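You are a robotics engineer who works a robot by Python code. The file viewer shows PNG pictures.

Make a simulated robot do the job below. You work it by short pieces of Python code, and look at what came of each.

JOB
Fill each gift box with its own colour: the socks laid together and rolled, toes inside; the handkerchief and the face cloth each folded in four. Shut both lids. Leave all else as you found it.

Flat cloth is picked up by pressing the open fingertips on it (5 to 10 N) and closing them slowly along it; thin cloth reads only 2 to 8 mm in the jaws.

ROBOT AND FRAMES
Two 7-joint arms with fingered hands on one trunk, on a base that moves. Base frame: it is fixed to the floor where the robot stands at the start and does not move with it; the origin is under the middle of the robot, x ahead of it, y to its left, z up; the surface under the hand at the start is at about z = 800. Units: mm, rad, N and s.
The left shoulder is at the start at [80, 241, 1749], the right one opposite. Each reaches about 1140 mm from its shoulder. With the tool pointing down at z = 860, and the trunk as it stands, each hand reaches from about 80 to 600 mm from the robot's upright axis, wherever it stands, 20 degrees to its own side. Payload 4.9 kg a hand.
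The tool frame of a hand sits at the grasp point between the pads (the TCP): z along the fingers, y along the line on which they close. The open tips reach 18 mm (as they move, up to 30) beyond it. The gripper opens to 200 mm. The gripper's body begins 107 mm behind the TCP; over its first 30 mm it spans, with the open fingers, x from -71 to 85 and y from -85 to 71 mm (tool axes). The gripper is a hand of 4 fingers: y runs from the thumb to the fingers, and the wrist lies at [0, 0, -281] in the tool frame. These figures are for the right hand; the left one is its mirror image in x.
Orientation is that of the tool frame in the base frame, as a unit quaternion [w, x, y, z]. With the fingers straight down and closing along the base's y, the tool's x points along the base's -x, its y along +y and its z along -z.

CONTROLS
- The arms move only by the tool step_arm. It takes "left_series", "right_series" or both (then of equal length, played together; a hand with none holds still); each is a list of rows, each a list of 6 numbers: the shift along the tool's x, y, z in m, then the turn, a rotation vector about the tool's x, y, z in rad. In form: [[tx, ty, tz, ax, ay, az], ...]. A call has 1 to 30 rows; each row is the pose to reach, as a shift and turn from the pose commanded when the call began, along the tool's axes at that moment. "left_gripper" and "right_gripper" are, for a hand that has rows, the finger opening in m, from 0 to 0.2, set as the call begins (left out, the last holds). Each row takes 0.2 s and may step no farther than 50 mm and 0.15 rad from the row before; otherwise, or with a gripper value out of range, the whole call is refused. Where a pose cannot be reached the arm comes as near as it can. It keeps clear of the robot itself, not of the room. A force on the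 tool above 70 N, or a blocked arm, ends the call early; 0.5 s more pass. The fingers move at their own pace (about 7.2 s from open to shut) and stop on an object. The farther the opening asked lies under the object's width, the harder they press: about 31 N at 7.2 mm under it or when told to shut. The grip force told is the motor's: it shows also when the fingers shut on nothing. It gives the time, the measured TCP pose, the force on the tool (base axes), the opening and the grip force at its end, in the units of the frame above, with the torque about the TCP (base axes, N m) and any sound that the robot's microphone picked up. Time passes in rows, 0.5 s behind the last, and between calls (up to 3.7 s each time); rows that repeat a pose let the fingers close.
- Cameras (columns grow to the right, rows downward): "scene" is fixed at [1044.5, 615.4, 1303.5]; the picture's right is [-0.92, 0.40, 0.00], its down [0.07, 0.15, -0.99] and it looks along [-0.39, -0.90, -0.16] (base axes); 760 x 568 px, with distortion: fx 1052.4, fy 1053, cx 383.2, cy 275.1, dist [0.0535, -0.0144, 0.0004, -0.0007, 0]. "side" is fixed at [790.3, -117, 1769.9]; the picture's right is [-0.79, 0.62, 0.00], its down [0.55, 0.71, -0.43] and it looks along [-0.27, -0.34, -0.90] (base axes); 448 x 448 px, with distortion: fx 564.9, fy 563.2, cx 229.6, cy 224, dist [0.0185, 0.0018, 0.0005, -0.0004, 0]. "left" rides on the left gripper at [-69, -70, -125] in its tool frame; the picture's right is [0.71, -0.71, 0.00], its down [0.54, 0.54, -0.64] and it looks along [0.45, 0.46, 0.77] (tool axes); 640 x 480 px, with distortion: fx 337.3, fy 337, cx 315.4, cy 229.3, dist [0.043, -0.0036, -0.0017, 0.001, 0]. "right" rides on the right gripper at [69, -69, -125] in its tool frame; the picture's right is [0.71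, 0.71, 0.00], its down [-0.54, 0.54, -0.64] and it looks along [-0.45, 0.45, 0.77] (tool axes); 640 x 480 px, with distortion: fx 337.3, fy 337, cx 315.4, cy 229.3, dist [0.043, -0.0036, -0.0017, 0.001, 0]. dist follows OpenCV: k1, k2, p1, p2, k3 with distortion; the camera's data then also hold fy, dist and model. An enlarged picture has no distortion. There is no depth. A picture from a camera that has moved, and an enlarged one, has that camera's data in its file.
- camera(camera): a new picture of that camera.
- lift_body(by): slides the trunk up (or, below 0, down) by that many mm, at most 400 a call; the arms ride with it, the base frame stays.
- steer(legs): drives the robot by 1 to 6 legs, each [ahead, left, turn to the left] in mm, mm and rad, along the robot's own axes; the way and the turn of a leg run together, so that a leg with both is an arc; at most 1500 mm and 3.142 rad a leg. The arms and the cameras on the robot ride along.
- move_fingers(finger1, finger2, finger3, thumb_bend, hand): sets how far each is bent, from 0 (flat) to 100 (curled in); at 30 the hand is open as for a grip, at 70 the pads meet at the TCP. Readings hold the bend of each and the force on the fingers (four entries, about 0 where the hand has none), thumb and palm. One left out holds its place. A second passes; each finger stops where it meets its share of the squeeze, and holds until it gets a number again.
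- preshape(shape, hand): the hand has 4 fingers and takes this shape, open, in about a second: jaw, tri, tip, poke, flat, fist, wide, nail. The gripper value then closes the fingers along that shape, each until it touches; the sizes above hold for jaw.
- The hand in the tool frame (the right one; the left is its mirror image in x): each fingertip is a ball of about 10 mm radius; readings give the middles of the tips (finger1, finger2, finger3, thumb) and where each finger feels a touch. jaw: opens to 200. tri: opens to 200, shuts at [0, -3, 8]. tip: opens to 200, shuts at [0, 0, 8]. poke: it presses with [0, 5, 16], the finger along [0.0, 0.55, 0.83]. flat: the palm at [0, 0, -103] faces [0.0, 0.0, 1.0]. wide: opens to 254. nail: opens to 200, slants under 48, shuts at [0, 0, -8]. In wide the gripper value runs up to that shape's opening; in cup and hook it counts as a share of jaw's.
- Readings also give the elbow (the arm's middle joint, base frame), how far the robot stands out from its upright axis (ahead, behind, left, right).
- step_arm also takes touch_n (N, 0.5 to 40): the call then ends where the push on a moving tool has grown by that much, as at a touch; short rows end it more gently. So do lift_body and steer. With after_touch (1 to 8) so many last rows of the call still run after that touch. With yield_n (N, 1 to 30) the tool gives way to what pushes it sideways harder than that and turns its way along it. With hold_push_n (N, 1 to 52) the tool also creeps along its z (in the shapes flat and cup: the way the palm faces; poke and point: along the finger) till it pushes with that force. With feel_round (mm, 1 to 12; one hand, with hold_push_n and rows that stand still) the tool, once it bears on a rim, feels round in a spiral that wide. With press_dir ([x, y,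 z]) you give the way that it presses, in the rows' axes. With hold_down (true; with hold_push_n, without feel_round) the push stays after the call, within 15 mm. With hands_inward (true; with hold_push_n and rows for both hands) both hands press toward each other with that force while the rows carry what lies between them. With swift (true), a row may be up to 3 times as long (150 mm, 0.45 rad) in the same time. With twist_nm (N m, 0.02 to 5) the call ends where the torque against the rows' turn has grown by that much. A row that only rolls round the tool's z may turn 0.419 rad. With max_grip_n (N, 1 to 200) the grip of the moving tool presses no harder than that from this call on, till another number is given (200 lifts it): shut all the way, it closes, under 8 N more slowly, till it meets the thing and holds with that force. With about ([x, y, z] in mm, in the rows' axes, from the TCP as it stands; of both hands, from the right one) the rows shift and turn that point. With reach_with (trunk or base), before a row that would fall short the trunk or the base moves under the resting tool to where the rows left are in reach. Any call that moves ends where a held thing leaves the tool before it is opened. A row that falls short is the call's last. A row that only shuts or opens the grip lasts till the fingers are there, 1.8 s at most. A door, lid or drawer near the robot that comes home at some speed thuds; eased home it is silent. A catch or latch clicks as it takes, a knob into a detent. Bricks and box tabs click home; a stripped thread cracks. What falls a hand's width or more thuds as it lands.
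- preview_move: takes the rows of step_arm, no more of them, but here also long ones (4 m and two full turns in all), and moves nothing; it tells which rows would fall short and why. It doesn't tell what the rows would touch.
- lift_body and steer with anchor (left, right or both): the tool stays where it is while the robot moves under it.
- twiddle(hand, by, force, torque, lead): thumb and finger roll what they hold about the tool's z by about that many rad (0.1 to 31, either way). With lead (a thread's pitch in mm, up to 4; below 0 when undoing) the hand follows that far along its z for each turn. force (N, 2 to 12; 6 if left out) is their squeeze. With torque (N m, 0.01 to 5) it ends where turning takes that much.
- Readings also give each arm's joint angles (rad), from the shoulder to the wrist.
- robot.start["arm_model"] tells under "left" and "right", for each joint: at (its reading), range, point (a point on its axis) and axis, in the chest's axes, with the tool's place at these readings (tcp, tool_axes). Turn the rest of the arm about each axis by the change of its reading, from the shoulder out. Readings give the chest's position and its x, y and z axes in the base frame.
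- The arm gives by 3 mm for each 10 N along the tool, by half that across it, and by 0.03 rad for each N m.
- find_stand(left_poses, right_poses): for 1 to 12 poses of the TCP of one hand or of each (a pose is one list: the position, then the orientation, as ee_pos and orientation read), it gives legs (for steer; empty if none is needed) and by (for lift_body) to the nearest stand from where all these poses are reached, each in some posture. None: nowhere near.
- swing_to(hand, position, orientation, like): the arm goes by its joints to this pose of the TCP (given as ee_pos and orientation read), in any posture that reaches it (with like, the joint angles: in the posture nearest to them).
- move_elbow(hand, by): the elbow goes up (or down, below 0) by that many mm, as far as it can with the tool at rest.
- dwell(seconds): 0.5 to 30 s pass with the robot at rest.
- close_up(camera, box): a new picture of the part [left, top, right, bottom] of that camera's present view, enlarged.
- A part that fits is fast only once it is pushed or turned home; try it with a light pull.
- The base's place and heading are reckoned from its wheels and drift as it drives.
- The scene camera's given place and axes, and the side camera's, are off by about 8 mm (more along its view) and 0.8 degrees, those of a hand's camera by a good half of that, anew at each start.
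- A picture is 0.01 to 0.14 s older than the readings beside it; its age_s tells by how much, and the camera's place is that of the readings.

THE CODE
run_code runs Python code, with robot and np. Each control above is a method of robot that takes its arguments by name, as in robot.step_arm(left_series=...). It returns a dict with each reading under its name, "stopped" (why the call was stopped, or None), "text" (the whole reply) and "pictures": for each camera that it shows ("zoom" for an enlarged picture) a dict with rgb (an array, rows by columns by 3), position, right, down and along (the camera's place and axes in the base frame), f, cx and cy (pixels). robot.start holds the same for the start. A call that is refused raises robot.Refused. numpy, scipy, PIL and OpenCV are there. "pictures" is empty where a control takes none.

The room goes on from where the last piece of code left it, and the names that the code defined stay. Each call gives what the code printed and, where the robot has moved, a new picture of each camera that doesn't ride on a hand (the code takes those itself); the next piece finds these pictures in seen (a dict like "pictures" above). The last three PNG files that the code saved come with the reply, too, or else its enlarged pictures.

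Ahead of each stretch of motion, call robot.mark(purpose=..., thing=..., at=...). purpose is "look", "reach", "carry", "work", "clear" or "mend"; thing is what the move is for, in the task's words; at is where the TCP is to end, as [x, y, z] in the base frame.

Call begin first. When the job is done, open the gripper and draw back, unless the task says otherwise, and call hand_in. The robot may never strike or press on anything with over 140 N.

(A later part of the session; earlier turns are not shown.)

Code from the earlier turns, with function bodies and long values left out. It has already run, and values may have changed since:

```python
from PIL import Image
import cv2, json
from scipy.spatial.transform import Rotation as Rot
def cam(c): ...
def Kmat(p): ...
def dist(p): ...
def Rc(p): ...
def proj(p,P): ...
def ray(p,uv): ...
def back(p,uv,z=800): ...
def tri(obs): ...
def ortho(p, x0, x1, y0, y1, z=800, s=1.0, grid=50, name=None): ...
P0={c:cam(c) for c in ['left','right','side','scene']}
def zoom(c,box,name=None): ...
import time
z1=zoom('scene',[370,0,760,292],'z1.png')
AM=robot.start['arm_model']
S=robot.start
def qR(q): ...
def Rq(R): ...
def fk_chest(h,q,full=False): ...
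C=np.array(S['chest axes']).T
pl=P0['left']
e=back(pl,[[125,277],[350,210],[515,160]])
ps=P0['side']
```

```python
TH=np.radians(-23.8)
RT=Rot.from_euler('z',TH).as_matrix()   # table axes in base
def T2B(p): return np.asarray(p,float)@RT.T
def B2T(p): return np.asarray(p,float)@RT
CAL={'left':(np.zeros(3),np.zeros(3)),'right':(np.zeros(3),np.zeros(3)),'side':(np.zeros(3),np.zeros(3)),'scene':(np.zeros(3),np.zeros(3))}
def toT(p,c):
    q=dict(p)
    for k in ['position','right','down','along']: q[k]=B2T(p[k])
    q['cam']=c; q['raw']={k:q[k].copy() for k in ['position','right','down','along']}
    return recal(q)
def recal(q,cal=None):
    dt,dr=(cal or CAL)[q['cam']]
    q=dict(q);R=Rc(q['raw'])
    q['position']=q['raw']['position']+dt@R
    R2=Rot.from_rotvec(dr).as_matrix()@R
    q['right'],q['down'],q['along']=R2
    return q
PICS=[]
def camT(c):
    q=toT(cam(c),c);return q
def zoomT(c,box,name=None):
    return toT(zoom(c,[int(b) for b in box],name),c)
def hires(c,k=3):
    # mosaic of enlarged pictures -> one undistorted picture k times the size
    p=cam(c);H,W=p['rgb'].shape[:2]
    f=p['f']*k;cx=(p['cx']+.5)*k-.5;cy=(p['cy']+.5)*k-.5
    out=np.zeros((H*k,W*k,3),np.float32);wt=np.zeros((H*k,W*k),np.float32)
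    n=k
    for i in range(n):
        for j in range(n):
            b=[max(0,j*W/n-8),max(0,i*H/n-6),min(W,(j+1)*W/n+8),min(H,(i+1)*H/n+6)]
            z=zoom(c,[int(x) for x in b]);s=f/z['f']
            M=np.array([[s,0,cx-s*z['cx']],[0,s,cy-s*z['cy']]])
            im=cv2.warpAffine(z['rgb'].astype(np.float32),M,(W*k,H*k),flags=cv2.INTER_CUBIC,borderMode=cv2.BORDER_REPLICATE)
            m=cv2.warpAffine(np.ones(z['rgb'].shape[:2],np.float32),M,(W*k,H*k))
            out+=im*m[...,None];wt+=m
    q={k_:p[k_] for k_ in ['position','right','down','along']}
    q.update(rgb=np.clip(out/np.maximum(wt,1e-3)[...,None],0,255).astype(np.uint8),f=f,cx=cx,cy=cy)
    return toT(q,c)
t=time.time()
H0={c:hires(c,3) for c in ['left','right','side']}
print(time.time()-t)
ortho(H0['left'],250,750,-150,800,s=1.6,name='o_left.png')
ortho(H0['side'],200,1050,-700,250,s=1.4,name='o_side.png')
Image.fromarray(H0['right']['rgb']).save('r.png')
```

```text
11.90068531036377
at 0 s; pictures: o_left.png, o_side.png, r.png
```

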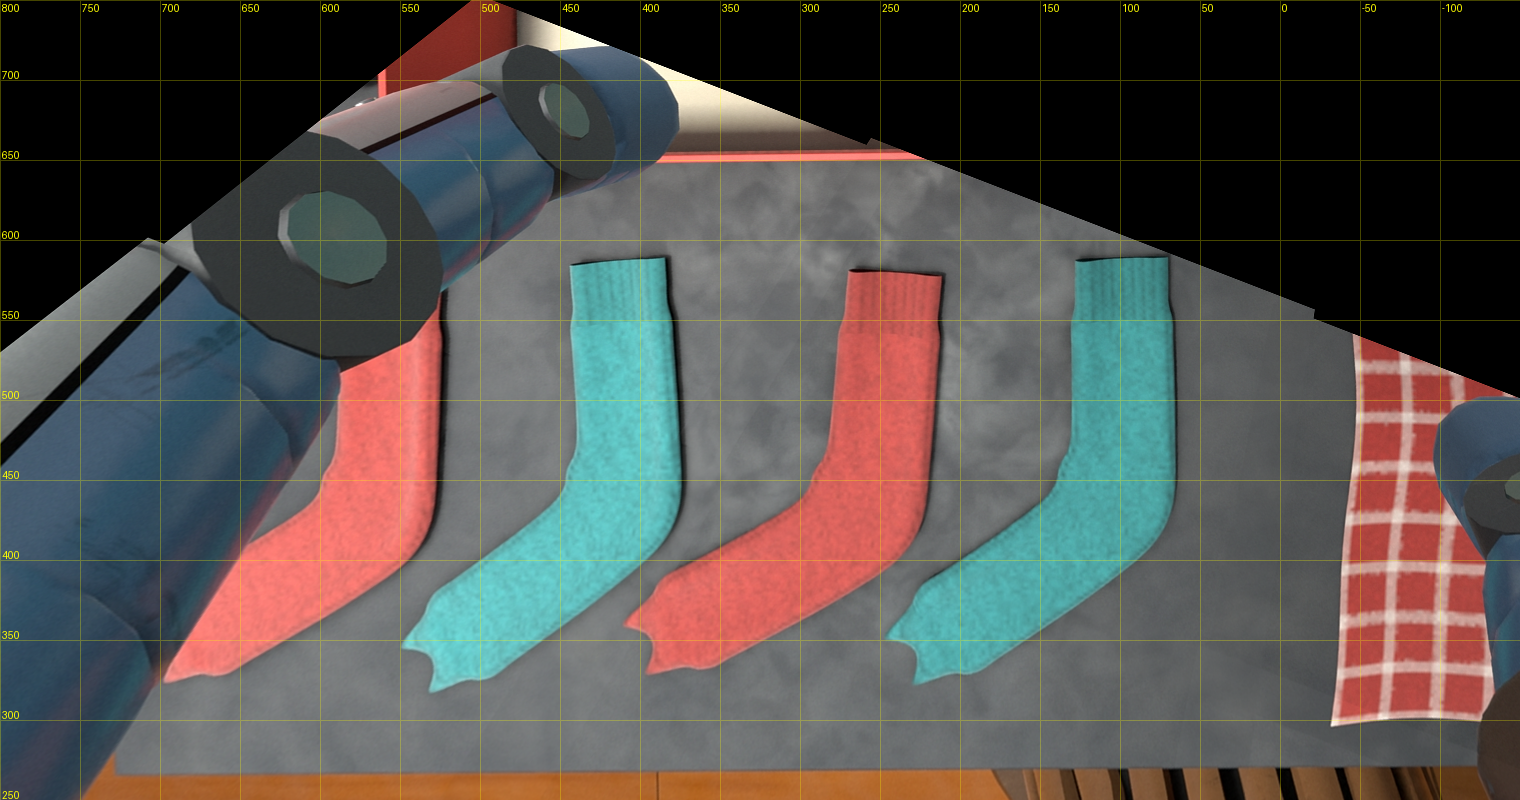

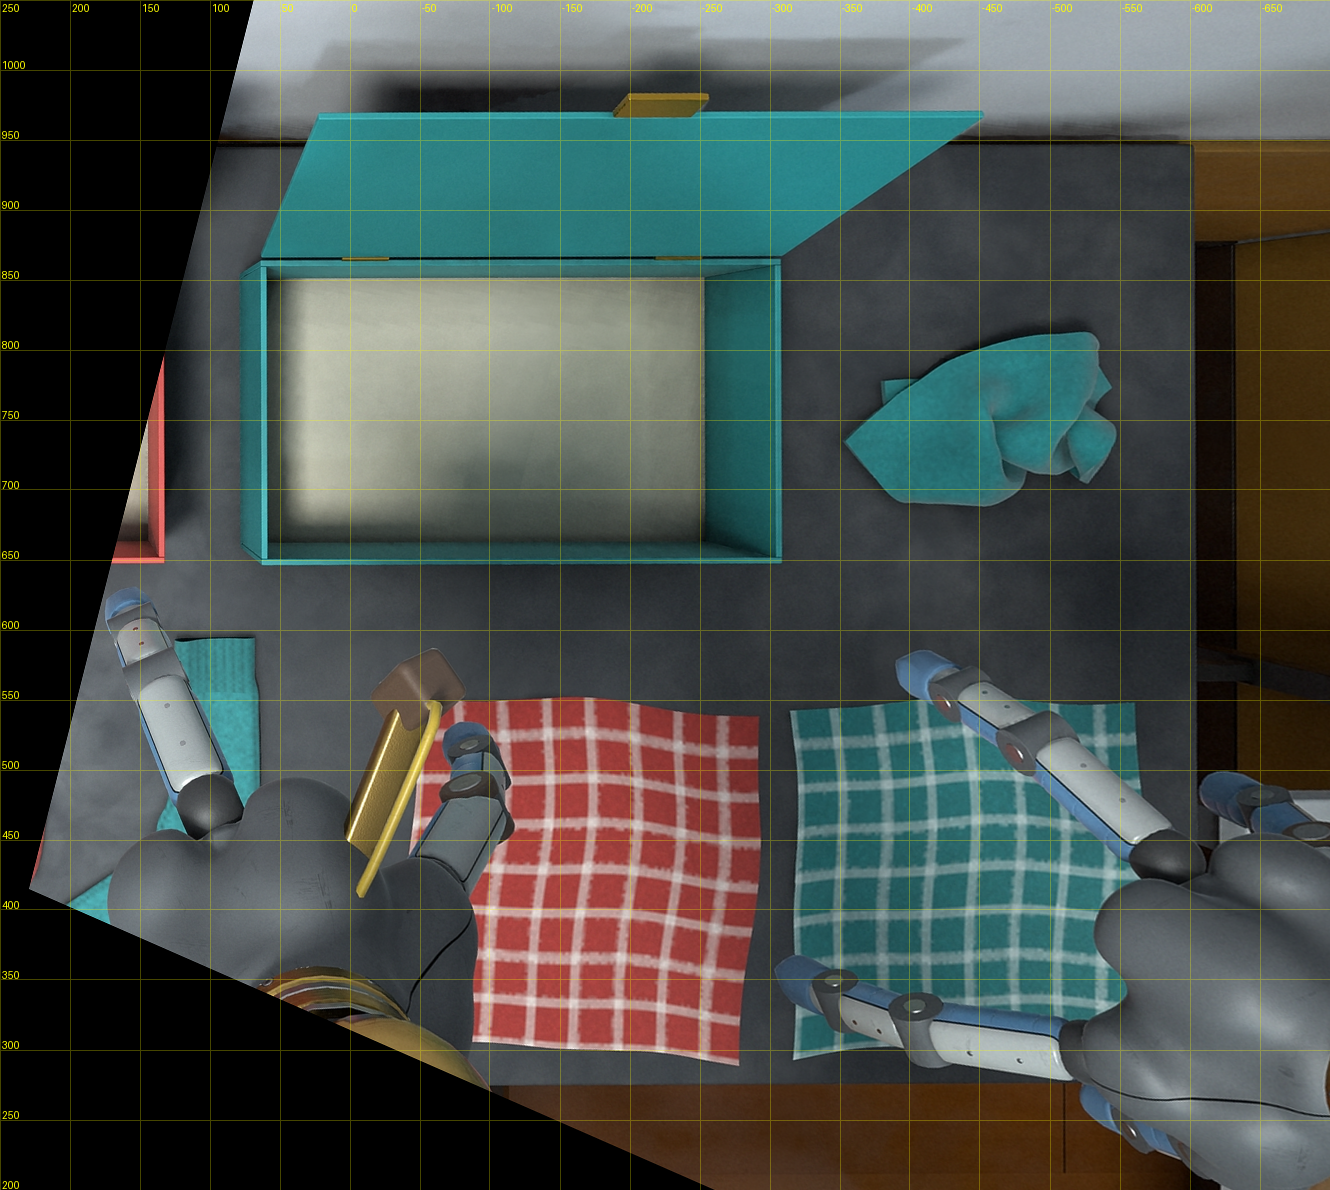

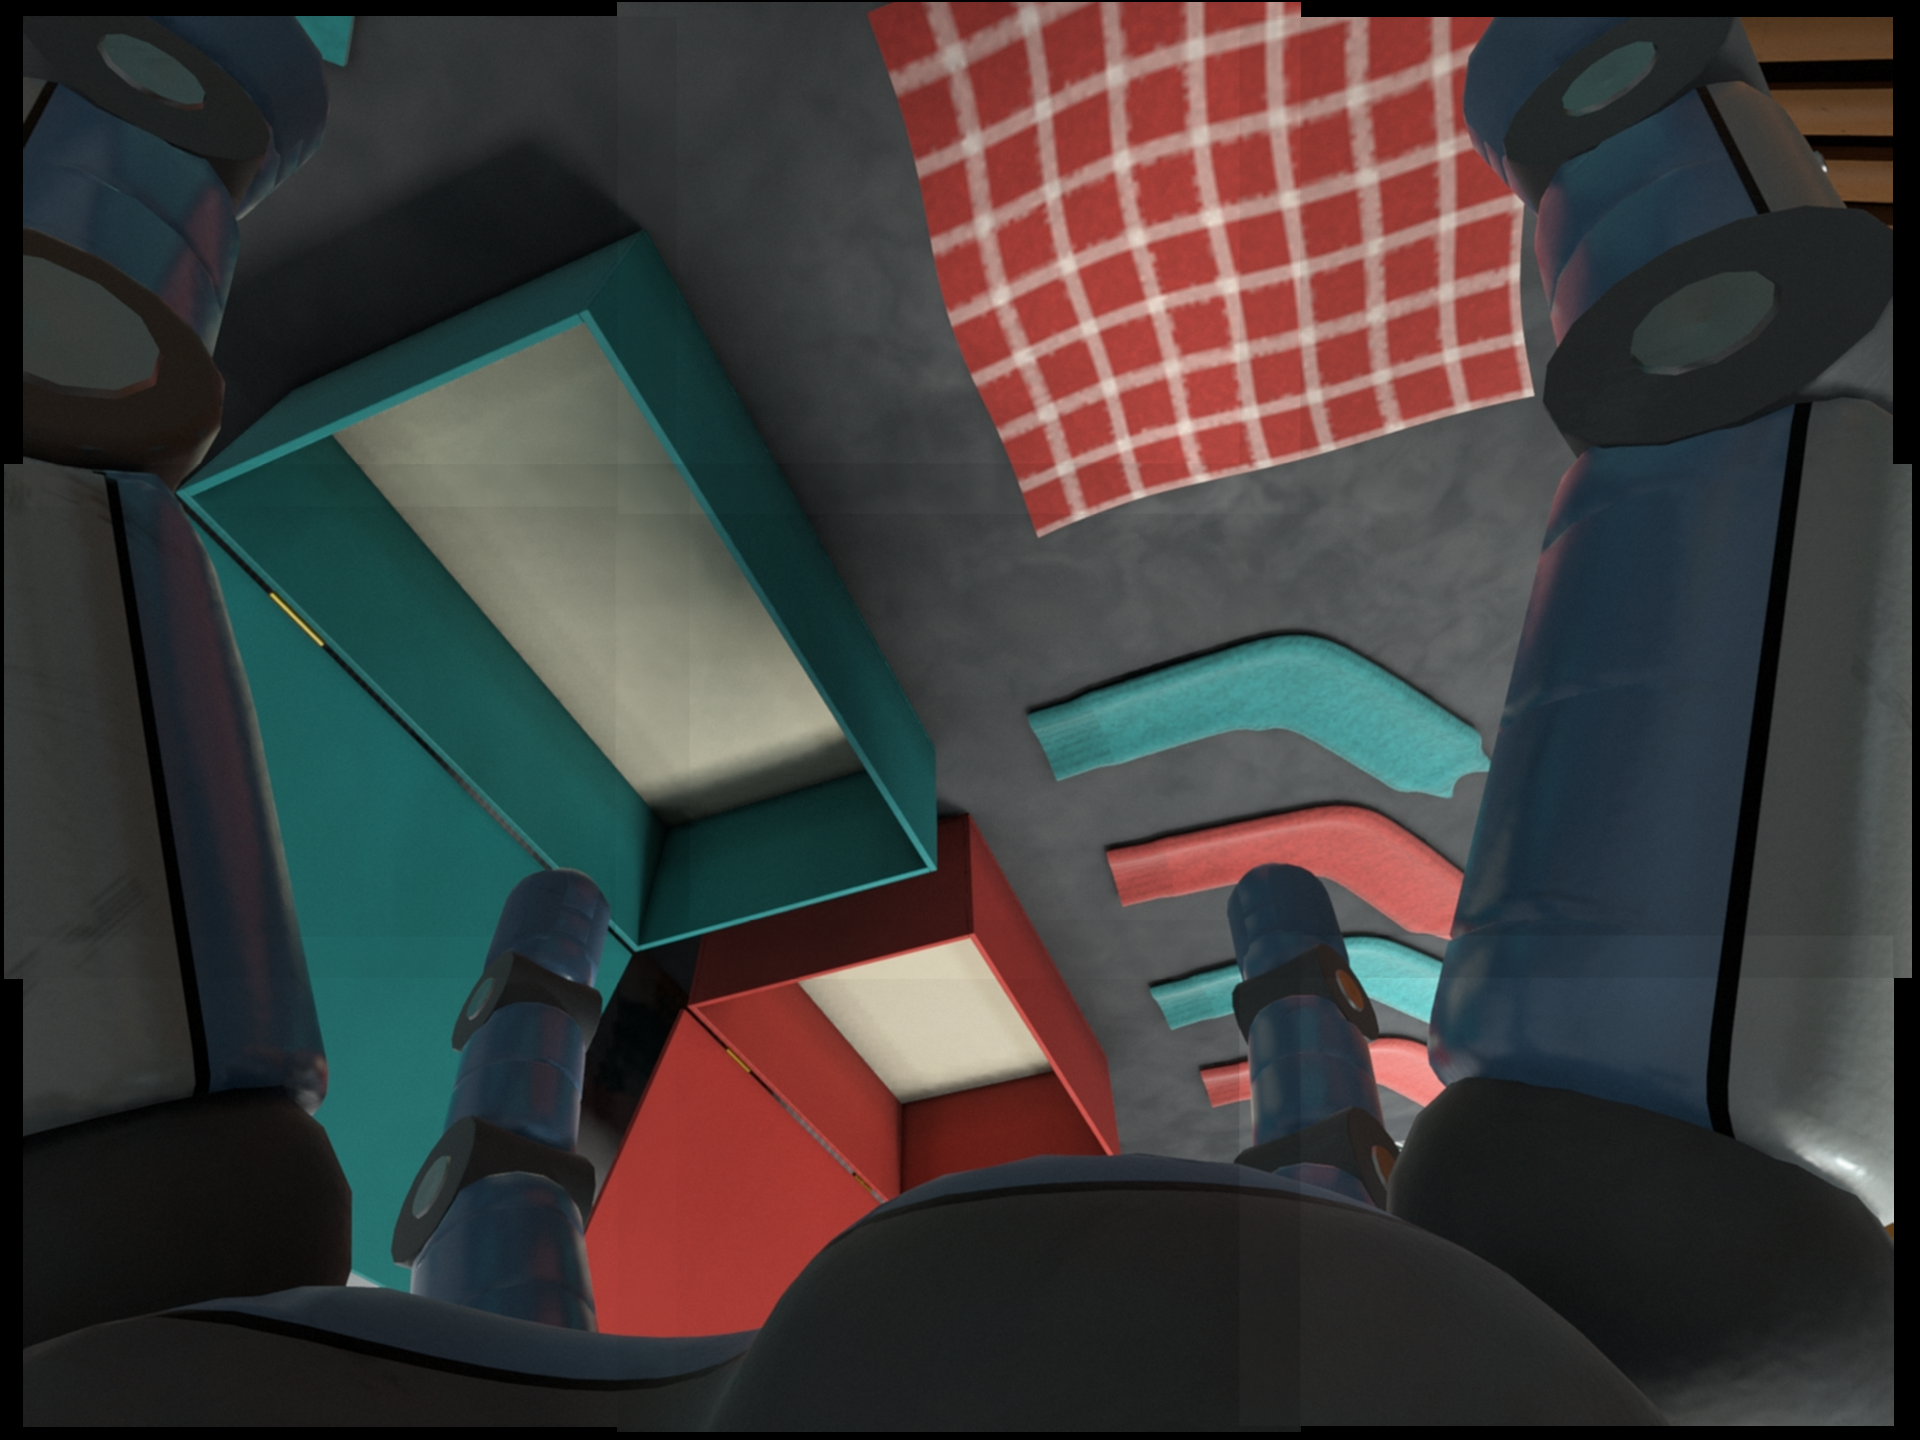

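```python
from scipy.interpolate import PchipInterpolator
from scipy.spatial.transform import Slerp
HN={'L':'left','R':'right'}
CMD={'left':None,'right':None}
TIPLOG=[]
def upd(r):
    global S
    S={**S,**{k:v for k,v in r.items() if k!='pictures'}}
    for h in ['left','right']:
        TIPLOG.append((h,S[h+'_shape'],S[h+'_grip_width'],S[h+'_bend'],S[h+'_fingertips'],S[h+'_wrist_force']))
    return r
def pose(h): return B2T(S[h+'_ee_pos']),RT.T@qR(S[h+'_orientation'])
def force(h): return B2T(S[h+'_wrist_force'])
def Rt(psi,tx=0,ty=0):
    a=np.radians(psi);y=np.array([np.cos(a),np.sin(a),0]);z=np.array([0,0,-1.]);x=np.cross(y,z)
    # tx>0: hand body leans toward tool +y ; ty>0: hand body leans toward tool -x
    return np.array([x,y,z]).T@Rot.from_euler('x',tx,degrees=True).as_matrix()@Rot.from_euler('y',ty,degrees=True).as_matrix()
def tips(h):
    p,R=pose(h);return p+np.array(S[h+'_fingertips'])@R.T
def show(hs=('left','right')):
    print('t',S['time_s'],'stopped',S['stopped'])
    for h in hs:
        p,R=pose(h)
        print(h,p.round(1),'psi %.1f'%np.degrees(np.arctan2(-R[0,0],R[1,0])),'z',R[:,2].round(2),'F',force(h).round(1),'w',S[h+'_grip_width'],'gf',S[h+'_finger_force'],'ff',S[h+'_finger forces'])
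        print('   tips',S[h+'_fingertips'],'q',S[h+'_joint angles'],'el',B2T(S[h+'_elbow']).round())
def mark(purpose,thing,at): robot.mark(purpose=purpose,thing=thing,at=[float(x) for x in T2B(at)])
def base():
    x,y,a=S['robot x, y, heading'];p=B2T([x,y,0]);return p[0],p[1],a-TH
def drive(X,Y,A=0.,**kw):
    x,y,a=base();th=A-a
    d=np.array([[np.cos(a),np.sin(a)],[-np.sin(a),np.cos(a)]])@np.array([X-x,Y-y])
    if abs(th)>1e-3:
        V=np.array([[np.sin(th),-(1-np.cos(th))],[1-np.cos(th),np.sin(th)]])/th;d=np.linalg.solve(V,d)
    r=upd(robot.steer(legs=[[float(d[0]),float(d[1]),float(th)]],**kw));CMD['left']=CMD['right']=None
    print('base',np.round(base(),3),r['stopped']);return r
t=time.time()
mark('reach','red sock',[360,370,830])
upd(robot.preshape(shape='tip',hand='left'));upd(robot.preshape(shape='tip',hand='right'))
show()
r=drive(-10,350,0)
print(r['text']);show();print(time.time()-t)
```

```text
t 1.8 stopped None
left [ 571.5  137.8 1204.1] psi 113.8 z [-0.  0. -1.] F [-0.1 -0.1  0.2] w 199.4 gf 0.1 ff [0.1, 0.0, 0.0, 0.1, 0.1, 0.0]
   tips [[-145.0, -0.2, -12.2], [-0.9, 110.3, 7.6], [146.1, 0.0, -13.6], [-0.3, -109.0, 8.2]] q [-1.452, 0.859, 1.435, 1.609, -0.857, -1.698, 1.511] el [ 185.  -21. 1461.]
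right [ 535.1 -242.6 1143.2] psi 113.7 z [-0.01  0.   -1.  ] F [-0.6 -0.1 -0.1] w 199.8 gf 0.1 ff [0.0, 0.1, 0.1, 0.0, 0.0, 0.1]
   tips [[143.4, -0.2, -12.4], [0.4, 109.4, 7.8], [-144.9, -0.4, -12.1], [-0.5, -109.8, 7.4]] q [-1.033, -0.656, 1.089, 2.138, 0.583, -1.761, -1.401] el [ 175. -449. 1383.]
base [-1.57630e+01  3.45741e+02  2.40000e-02] None
time_s: 4.6
left_ee_pos: [621.6, 9.8, 1204.0]
left_orientation: [-0.001, 0.193, 0.981, 0.0]
left_wrist_force: [-0.4, 0.1, 2.0]
left_torque: [-0.16, 0.03, -0.08]
left_grip_width: 199.4
left_finger_force: 0.0
left_shape: tip
left_bend: [0.0, 30.0, 0.0, 30.0]
left_finger forces: [0.0, 0.0, 0.1, 0.1, 0.0, 0.0]
left_fingertips: [[-145.0, -0.2, -12.2], [-0.9, 110.3, 7.6], [146.1, 0.0, -13.6], [-0.3, -109.0, 8.2]]
left_joint angles: [-1.45, 0.859, 1.435, 1.609, -0.855, -1.698, 1.511]
left_elbow: [239.0, 176.0, 1461.0]
right_ee_pos: [322.4, -228.6, 1144.0]
right_orientation: [-0.002, 0.193, 0.981, 0.001]
right_wrist_force: [2.7, -0.5, 1.2]
right_torque: [0.16, 0.34, -0.2]
right_grip_width: 199.4
right_finger_force: 0.1
right_shape: tip
right_bend: [0.0, 30.0, 0.0, 30.0]
right_finger forces: [0.0, 0.1, 0.0, 0.1, 0.1, 0.1]
right_fingertips: [[146.0, 0.1, -13.6], [0.4, 109.4, 7.8], [-145.6, -0.2, -13.0], [-0.5, -109.8, 7.4]]
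right_joint angles: [-1.033, -0.656, 1.091, 2.138, 0.583, -1.761, -1.401]
right_elbow: [-76.0, -114.0, 1383.0]
trunk travel left (down, up): [-766.0, 74.0]
robot x, y, heading: [125.1, 322.7, -0.391]
stands out: [740.0, 300.0, 340.0, 560.0]
chest position: [127.4, 319.6, 1748.5]
chest axes: [[0.9257, -0.3783, -0.0024], [0.3783, 0.9257, 0.0017], [0.0016, -0.0024, 1.0]]
t 4.6 stopped None
left [ 564.8  259.8 1204. ] psi 91.5 z [-0. -0. -1.] F [-0.4 -0.1  2. ] w 199.4 gf 0.0 ff [0.0, 0.0, 0.1, 0.1, 0.0, 0.0]
   tips [[-145.0, -0.2, -12.2], [-0.9, 110.3, 7.6], [146.1, 0.0, -13.6], [-0.3, -109.0, 8.2]] q [-1.45, 0.859, 1.435, 1.609, -0.855, -1.698, 1.511] el [ 148.  257. 1461.]
right [ 387.2  -79.1 1144. ] psi 91.5 z [-0.  0. -1.] F [2.7 0.6 1.2] w 199.4 gf 0.1 ff [0.0, 0.1, 0.0, 0.1, 0.1, 0.1]
   tips [[146.0, 0.1, -13.6], [0.4, 109.4, 7.8], [-145.6, -0.2, -13.0], [-0.5, -109.8, 7.4]] q [-1.033, -0.656, 1.091, 2.138, 0.583, -1.761, -1.401] el [ -24. -135. 1383.]
3.1866562366485596
at 5 s; pictures: scene, side
```

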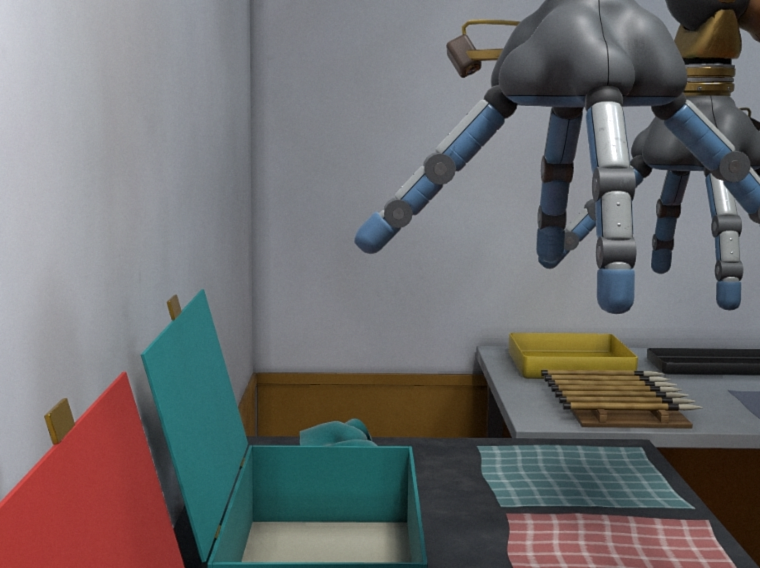

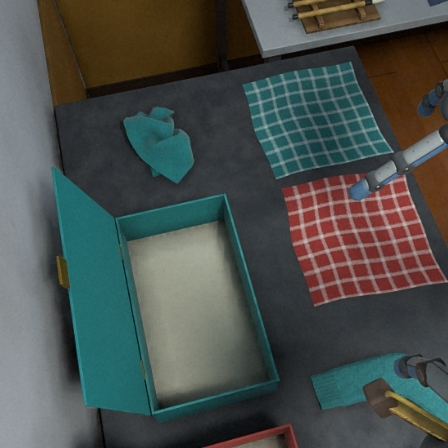

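```python
H1={c:hires(c,3) for c in ['left','right']}
H1['side']=hires('side',3)
ortho(H1['left'],200,1000,0,1000,s=1.4,name='o_left.png')
ortho(H1['right'],200,1100,-100,1100,s=1.2,name='o_right.png')
Image.fromarray(np.hstack([H1['left']['rgb'],H1['right']['rgb']])).resize((1920,720)).save('r.png')
```

```text
at 5 s; pictures: o_left.png, o_right.png, r.png
```

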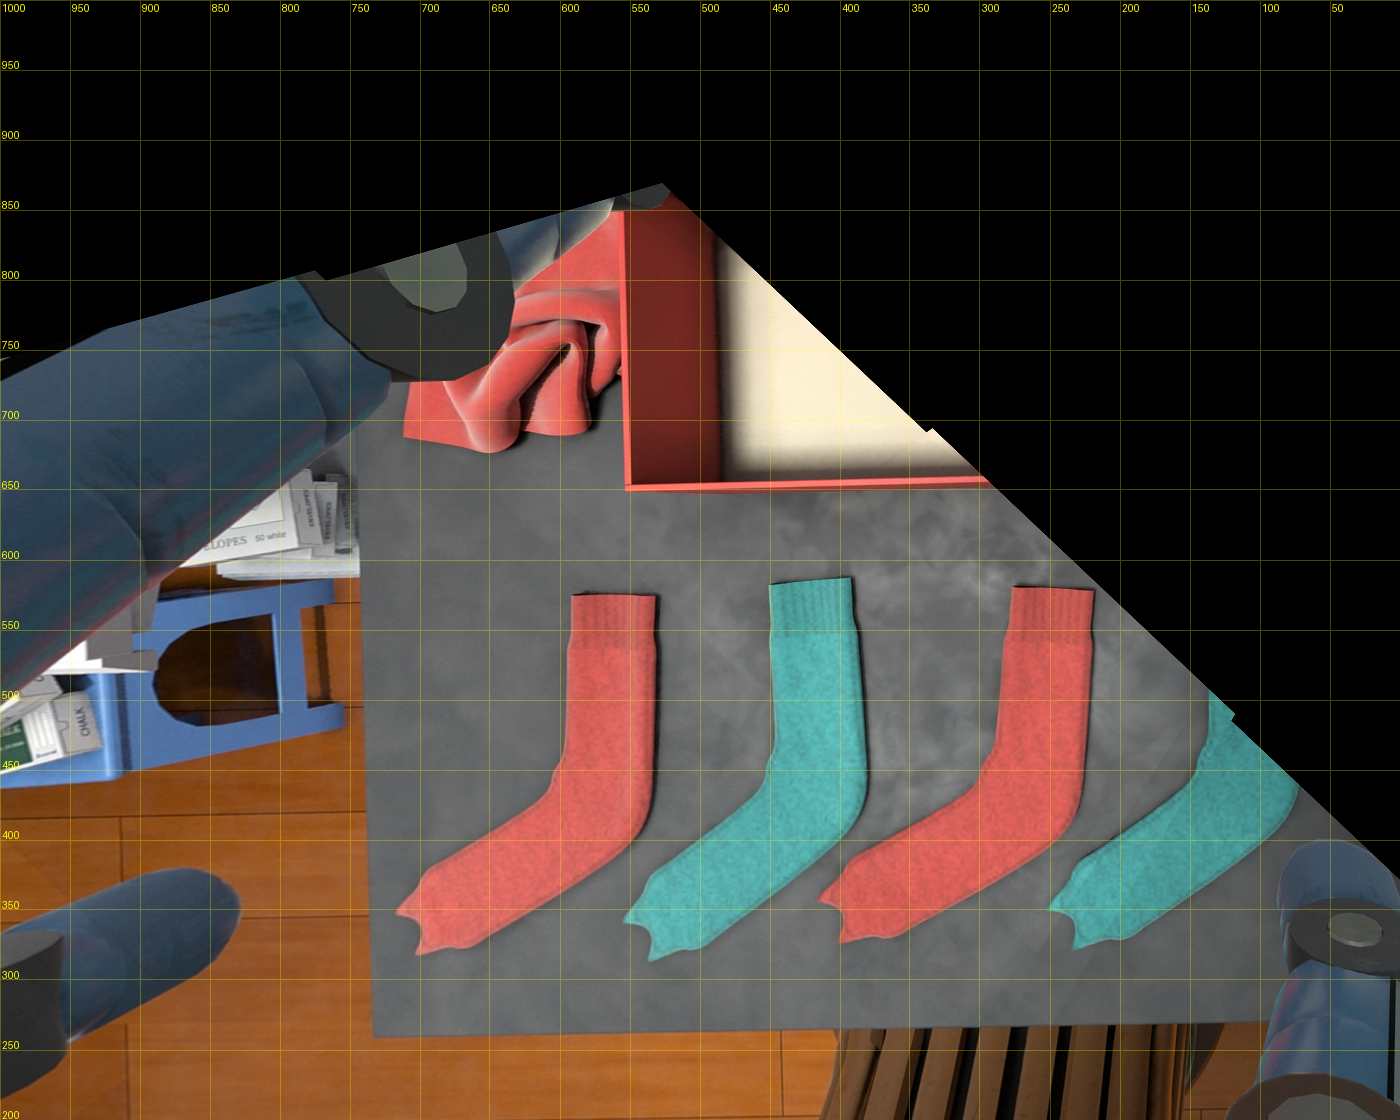

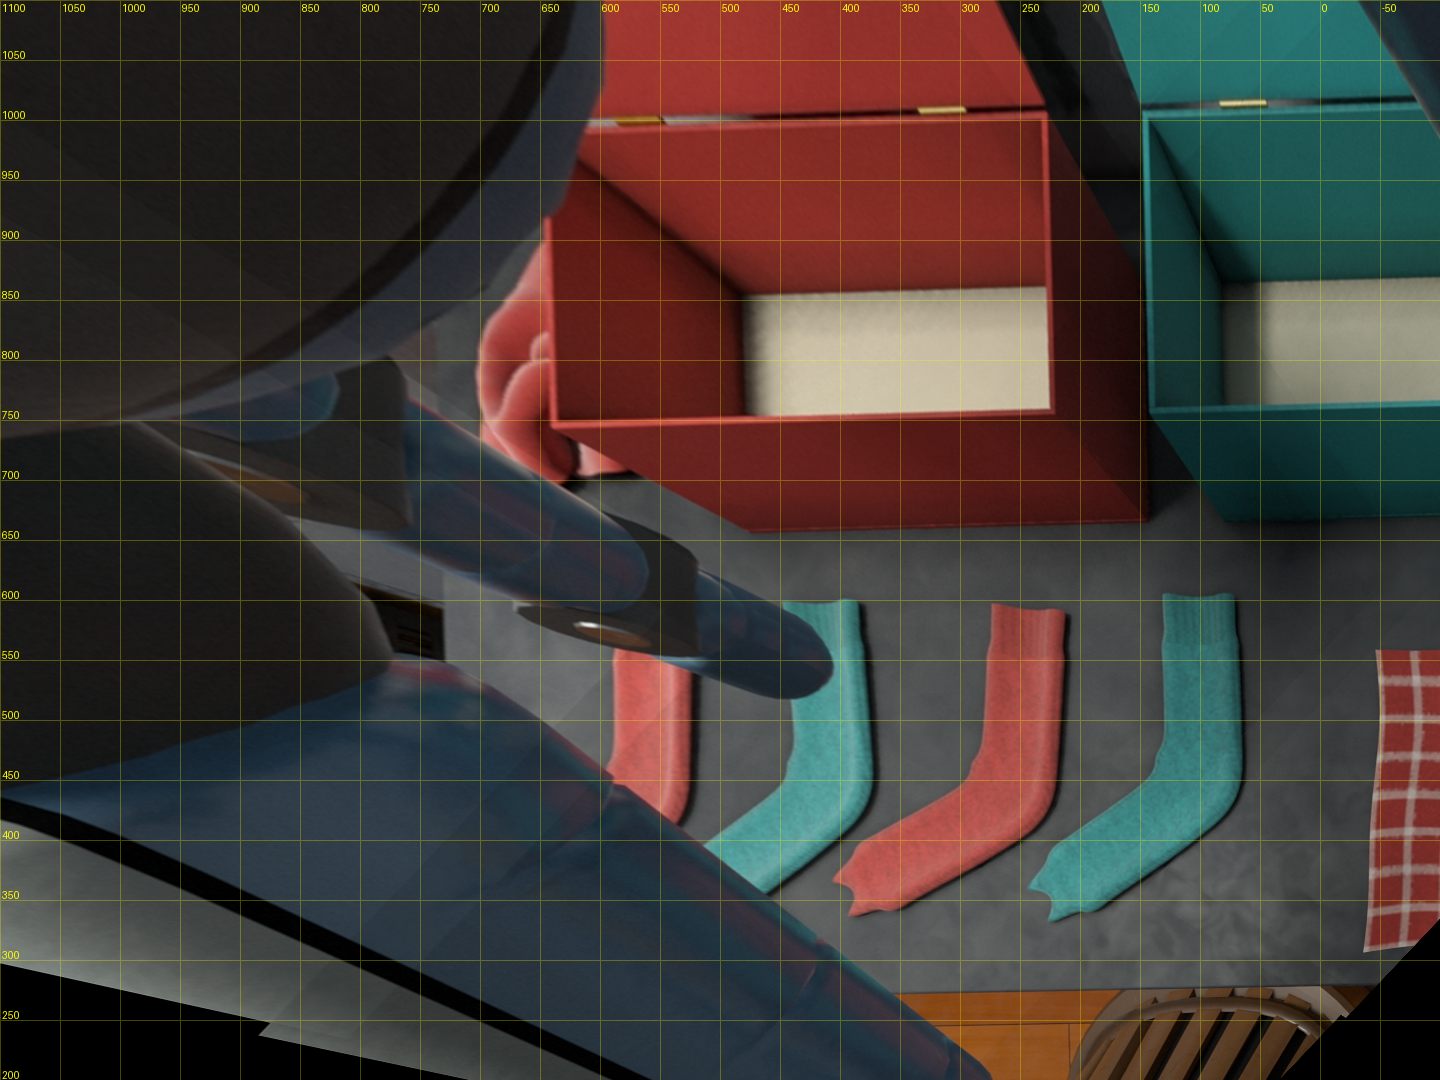

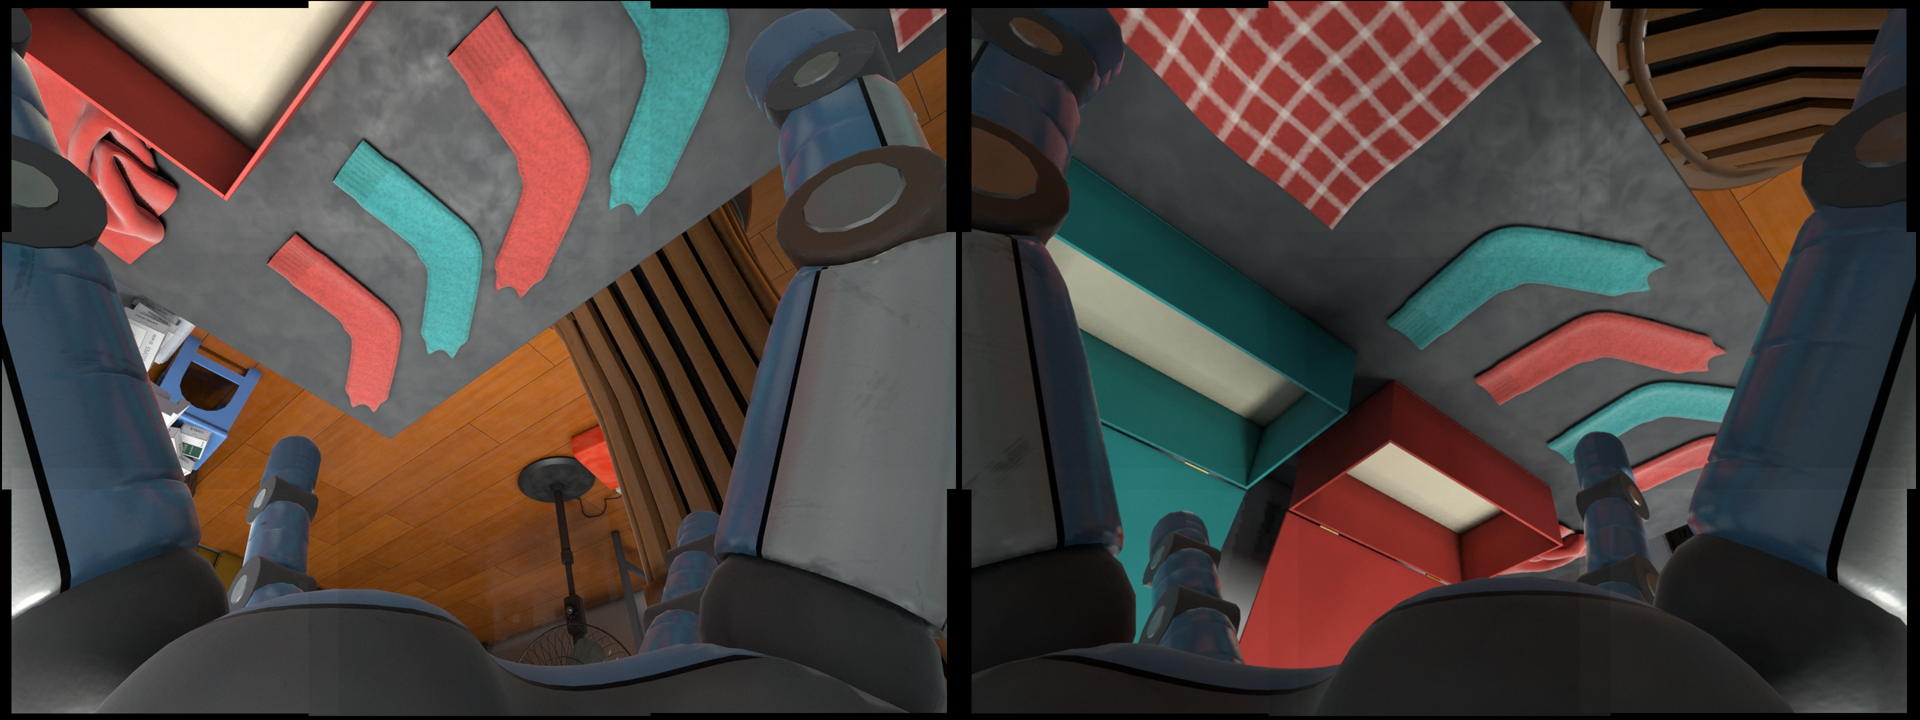

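```python
def cur(h):
    return CMD[h] if CMD[h] is not None else pose(h)
def mkpath(W,v=35,w=0.13,n=None,ease=True):
    # W: {hand:[(p,R),...]} same count; returns {hand:[(p,R)] per row}
    hs=list(W);m=len(W[hs[0]]);ss=np.linspace(0,m,200*m+1);D={};met=np.zeros(len(ss)-1)
    for h in hs:
        pts=[cur(h)]+list(W[h])
        P=np.array([np.asarray(a[0],float) for a in pts])
        fp=PchipInterpolator(np.arange(m+1),P,axis=0);fr=Slerp(np.arange(m+1),Rot.from_matrix(np.array([a[1] for a in pts])))
        D[h]=(fp,fr);r=fr(ss)
        dp=np.linalg.norm(np.diff(fp(ss),axis=0),axis=1)/v;dr=(r[:-1].inv()*r[1:]).magnitude()/w
        met=np.maximum(met,np.maximum(dp,dr))
    c=np.r_[0,np.cumsum(met+1e-9)];L=c[-1]
    if n is None: n=max(2,int(np.ceil(L+(1.5 if ease else 0))))
    wts=np.ones(n)
    if ease and n>=4: wts[0]=.55;wts[-1]=.3;wts[-2]=.65
    sk=np.clip(np.interp(np.cumsum(wts)/wts.sum()*L,c,ss),0,m)
    return {h:[(D[h][0](s),D[h][1](s).as_matrix()) for s in sk] for h in hs}
def torows(h,poses):
    p0,R0=cur(h)
    return [[float(x) for x in np.r_[R0.T@(np.asarray(p)-p0)/1000,Rot.from_matrix(R0.T@R).as_rotvec()]] for p,R in poses]
def play(PP,grip=None,keep=False,**kw):
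    hs=list(PP);n=len(PP[hs[0]]);k=int(np.ceil(n/30));sz=int(np.ceil(n/k));r=None
    for i in range(0,n,sz):
        a={}
        for h in hs:
            a[h+'_series']=torows(h,PP[h][i:i+sz])
            if grip and h in grip and i==0: a[h+'_gripper']=grip[h]/1000
        r=upd(robot.step_arm(**a,**kw))
        special=r['stopped'] or any(x in kw for x in ['hold_push_n','yield_n','touch_n'])
        for h in hs:
            tgt=PP[h][min(i+sz,n)-1];e=np.linalg.norm(pose(h)[0]-tgt[0])
            CMD[h]=None if (special or e>8) else (np.array(tgt[0],float),tgt[1])
            if e>3 and not special: print('!! off',h,round(e,1))
        extra=[l for l in r['text'].split('\n') if not l.startswith(('left_','right_','time_s','trunk travel','robot x','stands out','chest '))]
        if extra: print('\n'.join(extra))
        if r['stopped']: break
    return r
def go(left=None,right=None,v=35,w=0.13,n=None,grip=None,ease=True,**kw):
    W={h:x for h,x in (('left',left),('right',right)) if x is not None}
    return play(mkpath(W,v,w,n,ease),grip,**kw)
def prev(left=None,right=None,v=45,w=0.3):
    W={h:x for h,x in (('left',left),('right',right)) if x is not None}
    PP=mkpath(W,v,w);n=len(list(PP.values())[0])
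    if n>30: PP=mkpath(W,v,w,n=30)
    r=robot.preview_move(**{h+'_series':torows(h,PP[h]) for h in PP});print(r['text'][:900]);return r
def hd(a): a=np.radians(a);return np.array([np.cos(a),np.sin(a),0])
Lw=[([430,370,1190],Rt(15)),([358,385,1150],Rt(-62))]
Rw=[([470,60,1148],Rt(40)),([548,250,1150],Rt(0))]
prev(Lw,Rw)
mark('reach','red sock',[358,385,1150])
go(Lw,Rw,grip={'left':46,'right':46});show()
```

```text
every row is in reach
left fingertips at the last pose, as now bent (base frame): [[337.0, 197.0, 1162.0], [490.0, 98.0, 1143.0], [627.0, 219.0, 1164.0], [473.0, 318.0, 1143.0]]
right fingertips at the last pose, as now bent (base frame): [[660.0, 141.0, 1164.0], [701.0, -36.0, 1143.0], [542.0, -126.0, 1164.0], [501.0, 52.0, 1143.0]]
left joints allow a turn about the tool's z of: [4.189, -3.316]
right joints allow a turn about the tool's z of: [2.094, -3.142]
t 14.2 stopped None
left [ 356.6  384.9 1150.6] psi -61.8 z [-0. -0. -1.] F [-1.6  0.6  0.4] w 46.1 gf 0.1 ff [0.0, 0.1, 0.0, 0.0, 0.1, 0.0]
   tips [[-145.7, 0.3, -13.7], [0.0, 32.3, 7.9], [146.1, 0.0, -13.6], [-0.1, -32.8, 7.4]] q [0.7, 0.953, -2.108, 2.161, 0.773, -1.548, 0.539] el [ 344.  796. 1472.]
right [ 546.8  249.7 1151.1] psi 0.1 z [ 0.  0. -1.] F [ 1.1  0.2 -0.7] w 46.4 gf 0.0 ff [0.1, 0.0, 0.0, 0.0, 0.1, 0.1]
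   tips [[144.6, 0.8, -11.9], [1.1, 32.9, 8.0], [-145.1, -0.8, -12.1], [-0.3, -32.5, 8.5]] q [-1.169, 0.218, 1.038, 1.85, -0.202, -1.948, 0.089] el [ 146.  204. 1317.]
at 14 s; pictures: scene, side
```

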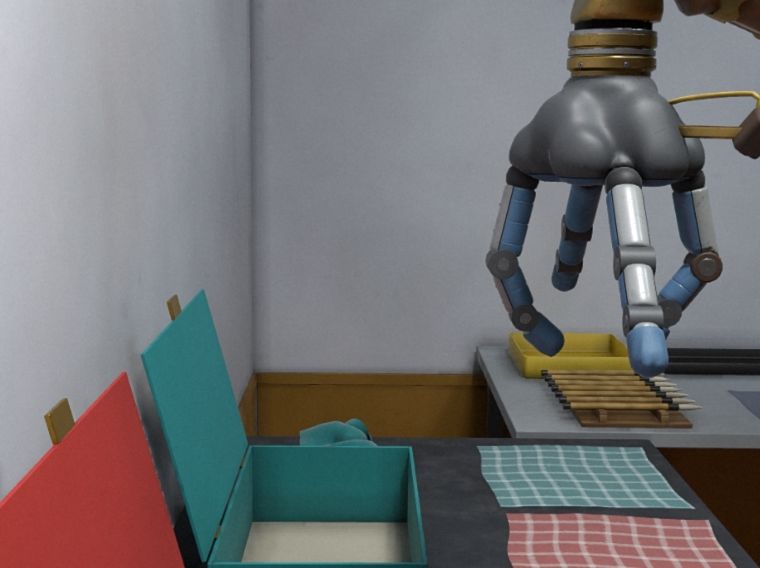

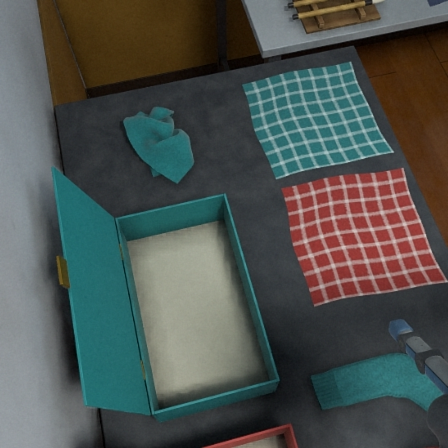

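```python
H2={c:hires(c,3) for c in ['left','right']}
H2['side']=hires('side',3)
zs=zoomT('scene',[450,130,760,400],'z1.png')
a=ortho(H2['left'],230,900,-100,800,s=1.1)
b=ortho(H2['right'],230,900,-500,400,s=1.1)
Image.fromarray(np.hstack([a,b])).save('o.png')
Image.fromarray(np.hstack([H2['left']['rgb'],H2['right']['rgb']])).resize((1920,720)).save('r.png')
```

```text
at 14 s; pictures: z1.png, o.png, r.png
```

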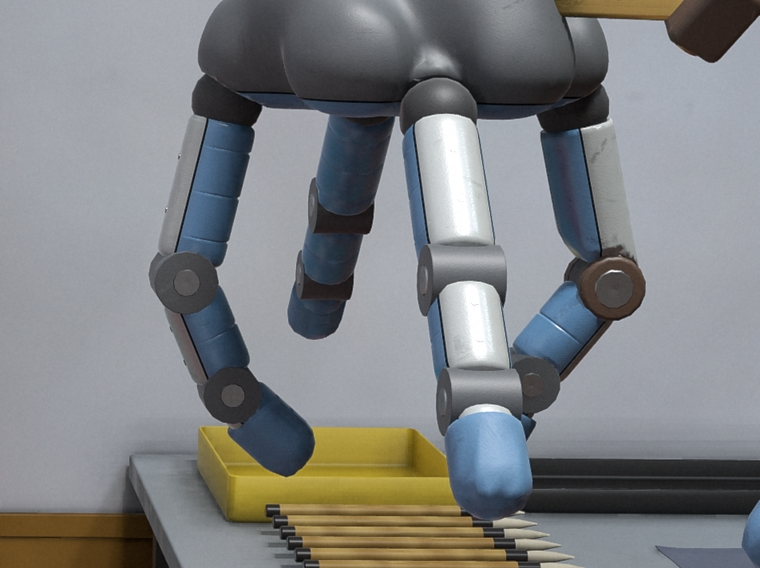

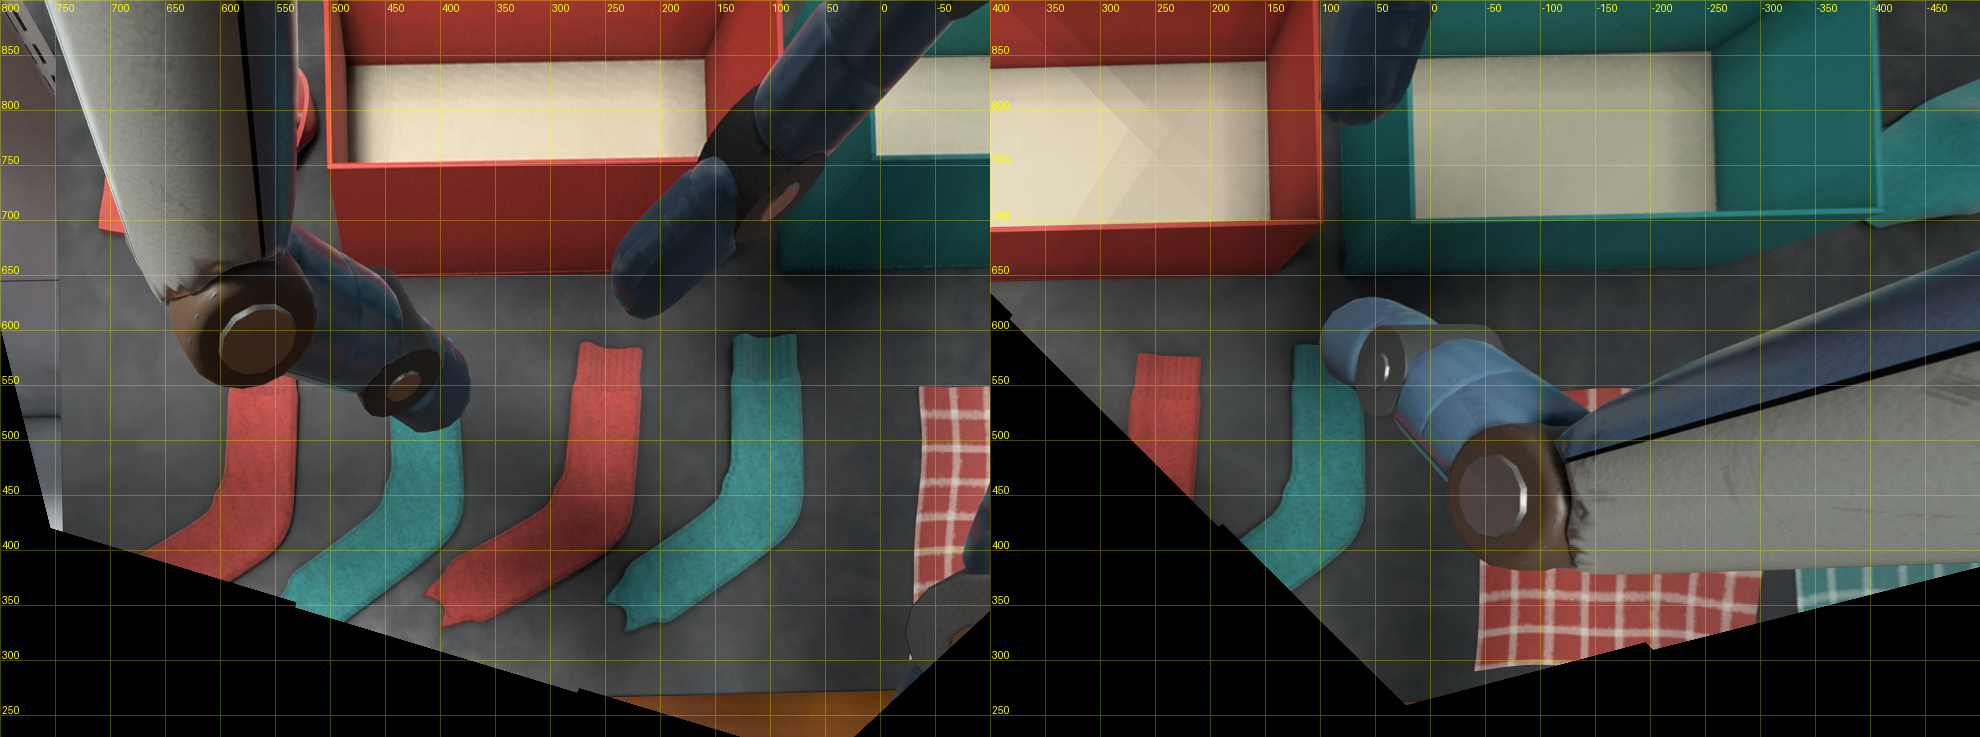

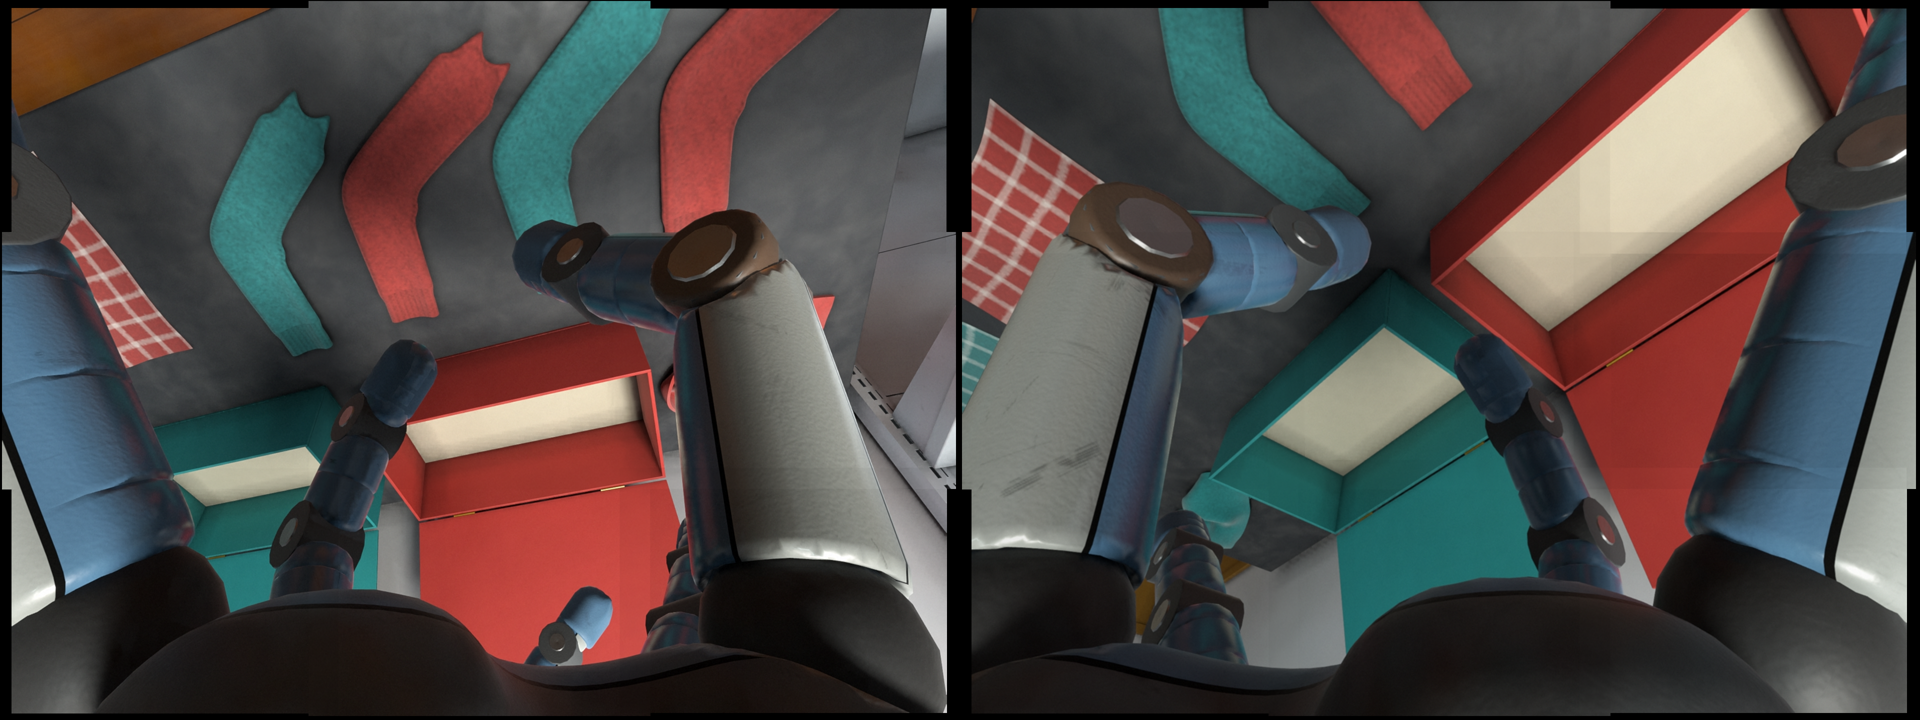

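```python
def lift(by,**kw):
    r=upd(robot.lift_body(by=by,**kw));CMD['left']=CMD['right']=None;print(r['stopped'],S['chest position']);return r
mark('reach','red sock',[358,385,885])
lift(-265);show()
H3={c:hires(c,3) for c in ['left','right']}
a=ortho(H3['left'],230,700,100,600,s=2)
b=ortho(H3['right'],230,700,-100,400,s=2)
Image.fromarray(np.hstack([a,b])).save('o.png')
Image.fromarray(np.hstack([H3['left']['rgb'],H3['right']['rgb']])).resize((1920,720)).save('r.png')
```

```text
None [129.4, 322.8, 1483.5]
t 17.9 stopped None
left [355.9 384.7 886.6] psi -61.8 z [-0. -0. -1.] F [ 1.4 -0.6  0.6] w 46.1 gf 0.1 ff [0.1, 0.0, 0.0, 0.0, 0.0, 0.0]
   tips [[-145.7, 0.3, -13.7], [0.0, 32.3, 7.9], [146.1, 0.0, -13.6], [-0.1, -32.8, 7.4]] q [0.698, 0.955, -2.107, 2.162, 0.777, -1.548, 0.541] el [ 344.  796. 1208.]
right [546.6 249.2 886.9] psi 0.1 z [ 0.  0. -1.] F [ 1.7  1.1 -0.6] w 46.4 gf 0.1 ff [0.0, 0.0, 0.1, 0.0, 0.0, 0.1]
   tips [[144.6, 0.8, -11.9], [1.1, 32.9, 8.0], [-145.1, -0.8, -12.1], [-0.3, -32.5, 8.5]] q [-1.168, 0.22, 1.04, 1.85, -0.204, -1.95, 0.086] el [ 147.  205. 1052.]
at 18 s; pictures: scene, side, o.png, r.png
```

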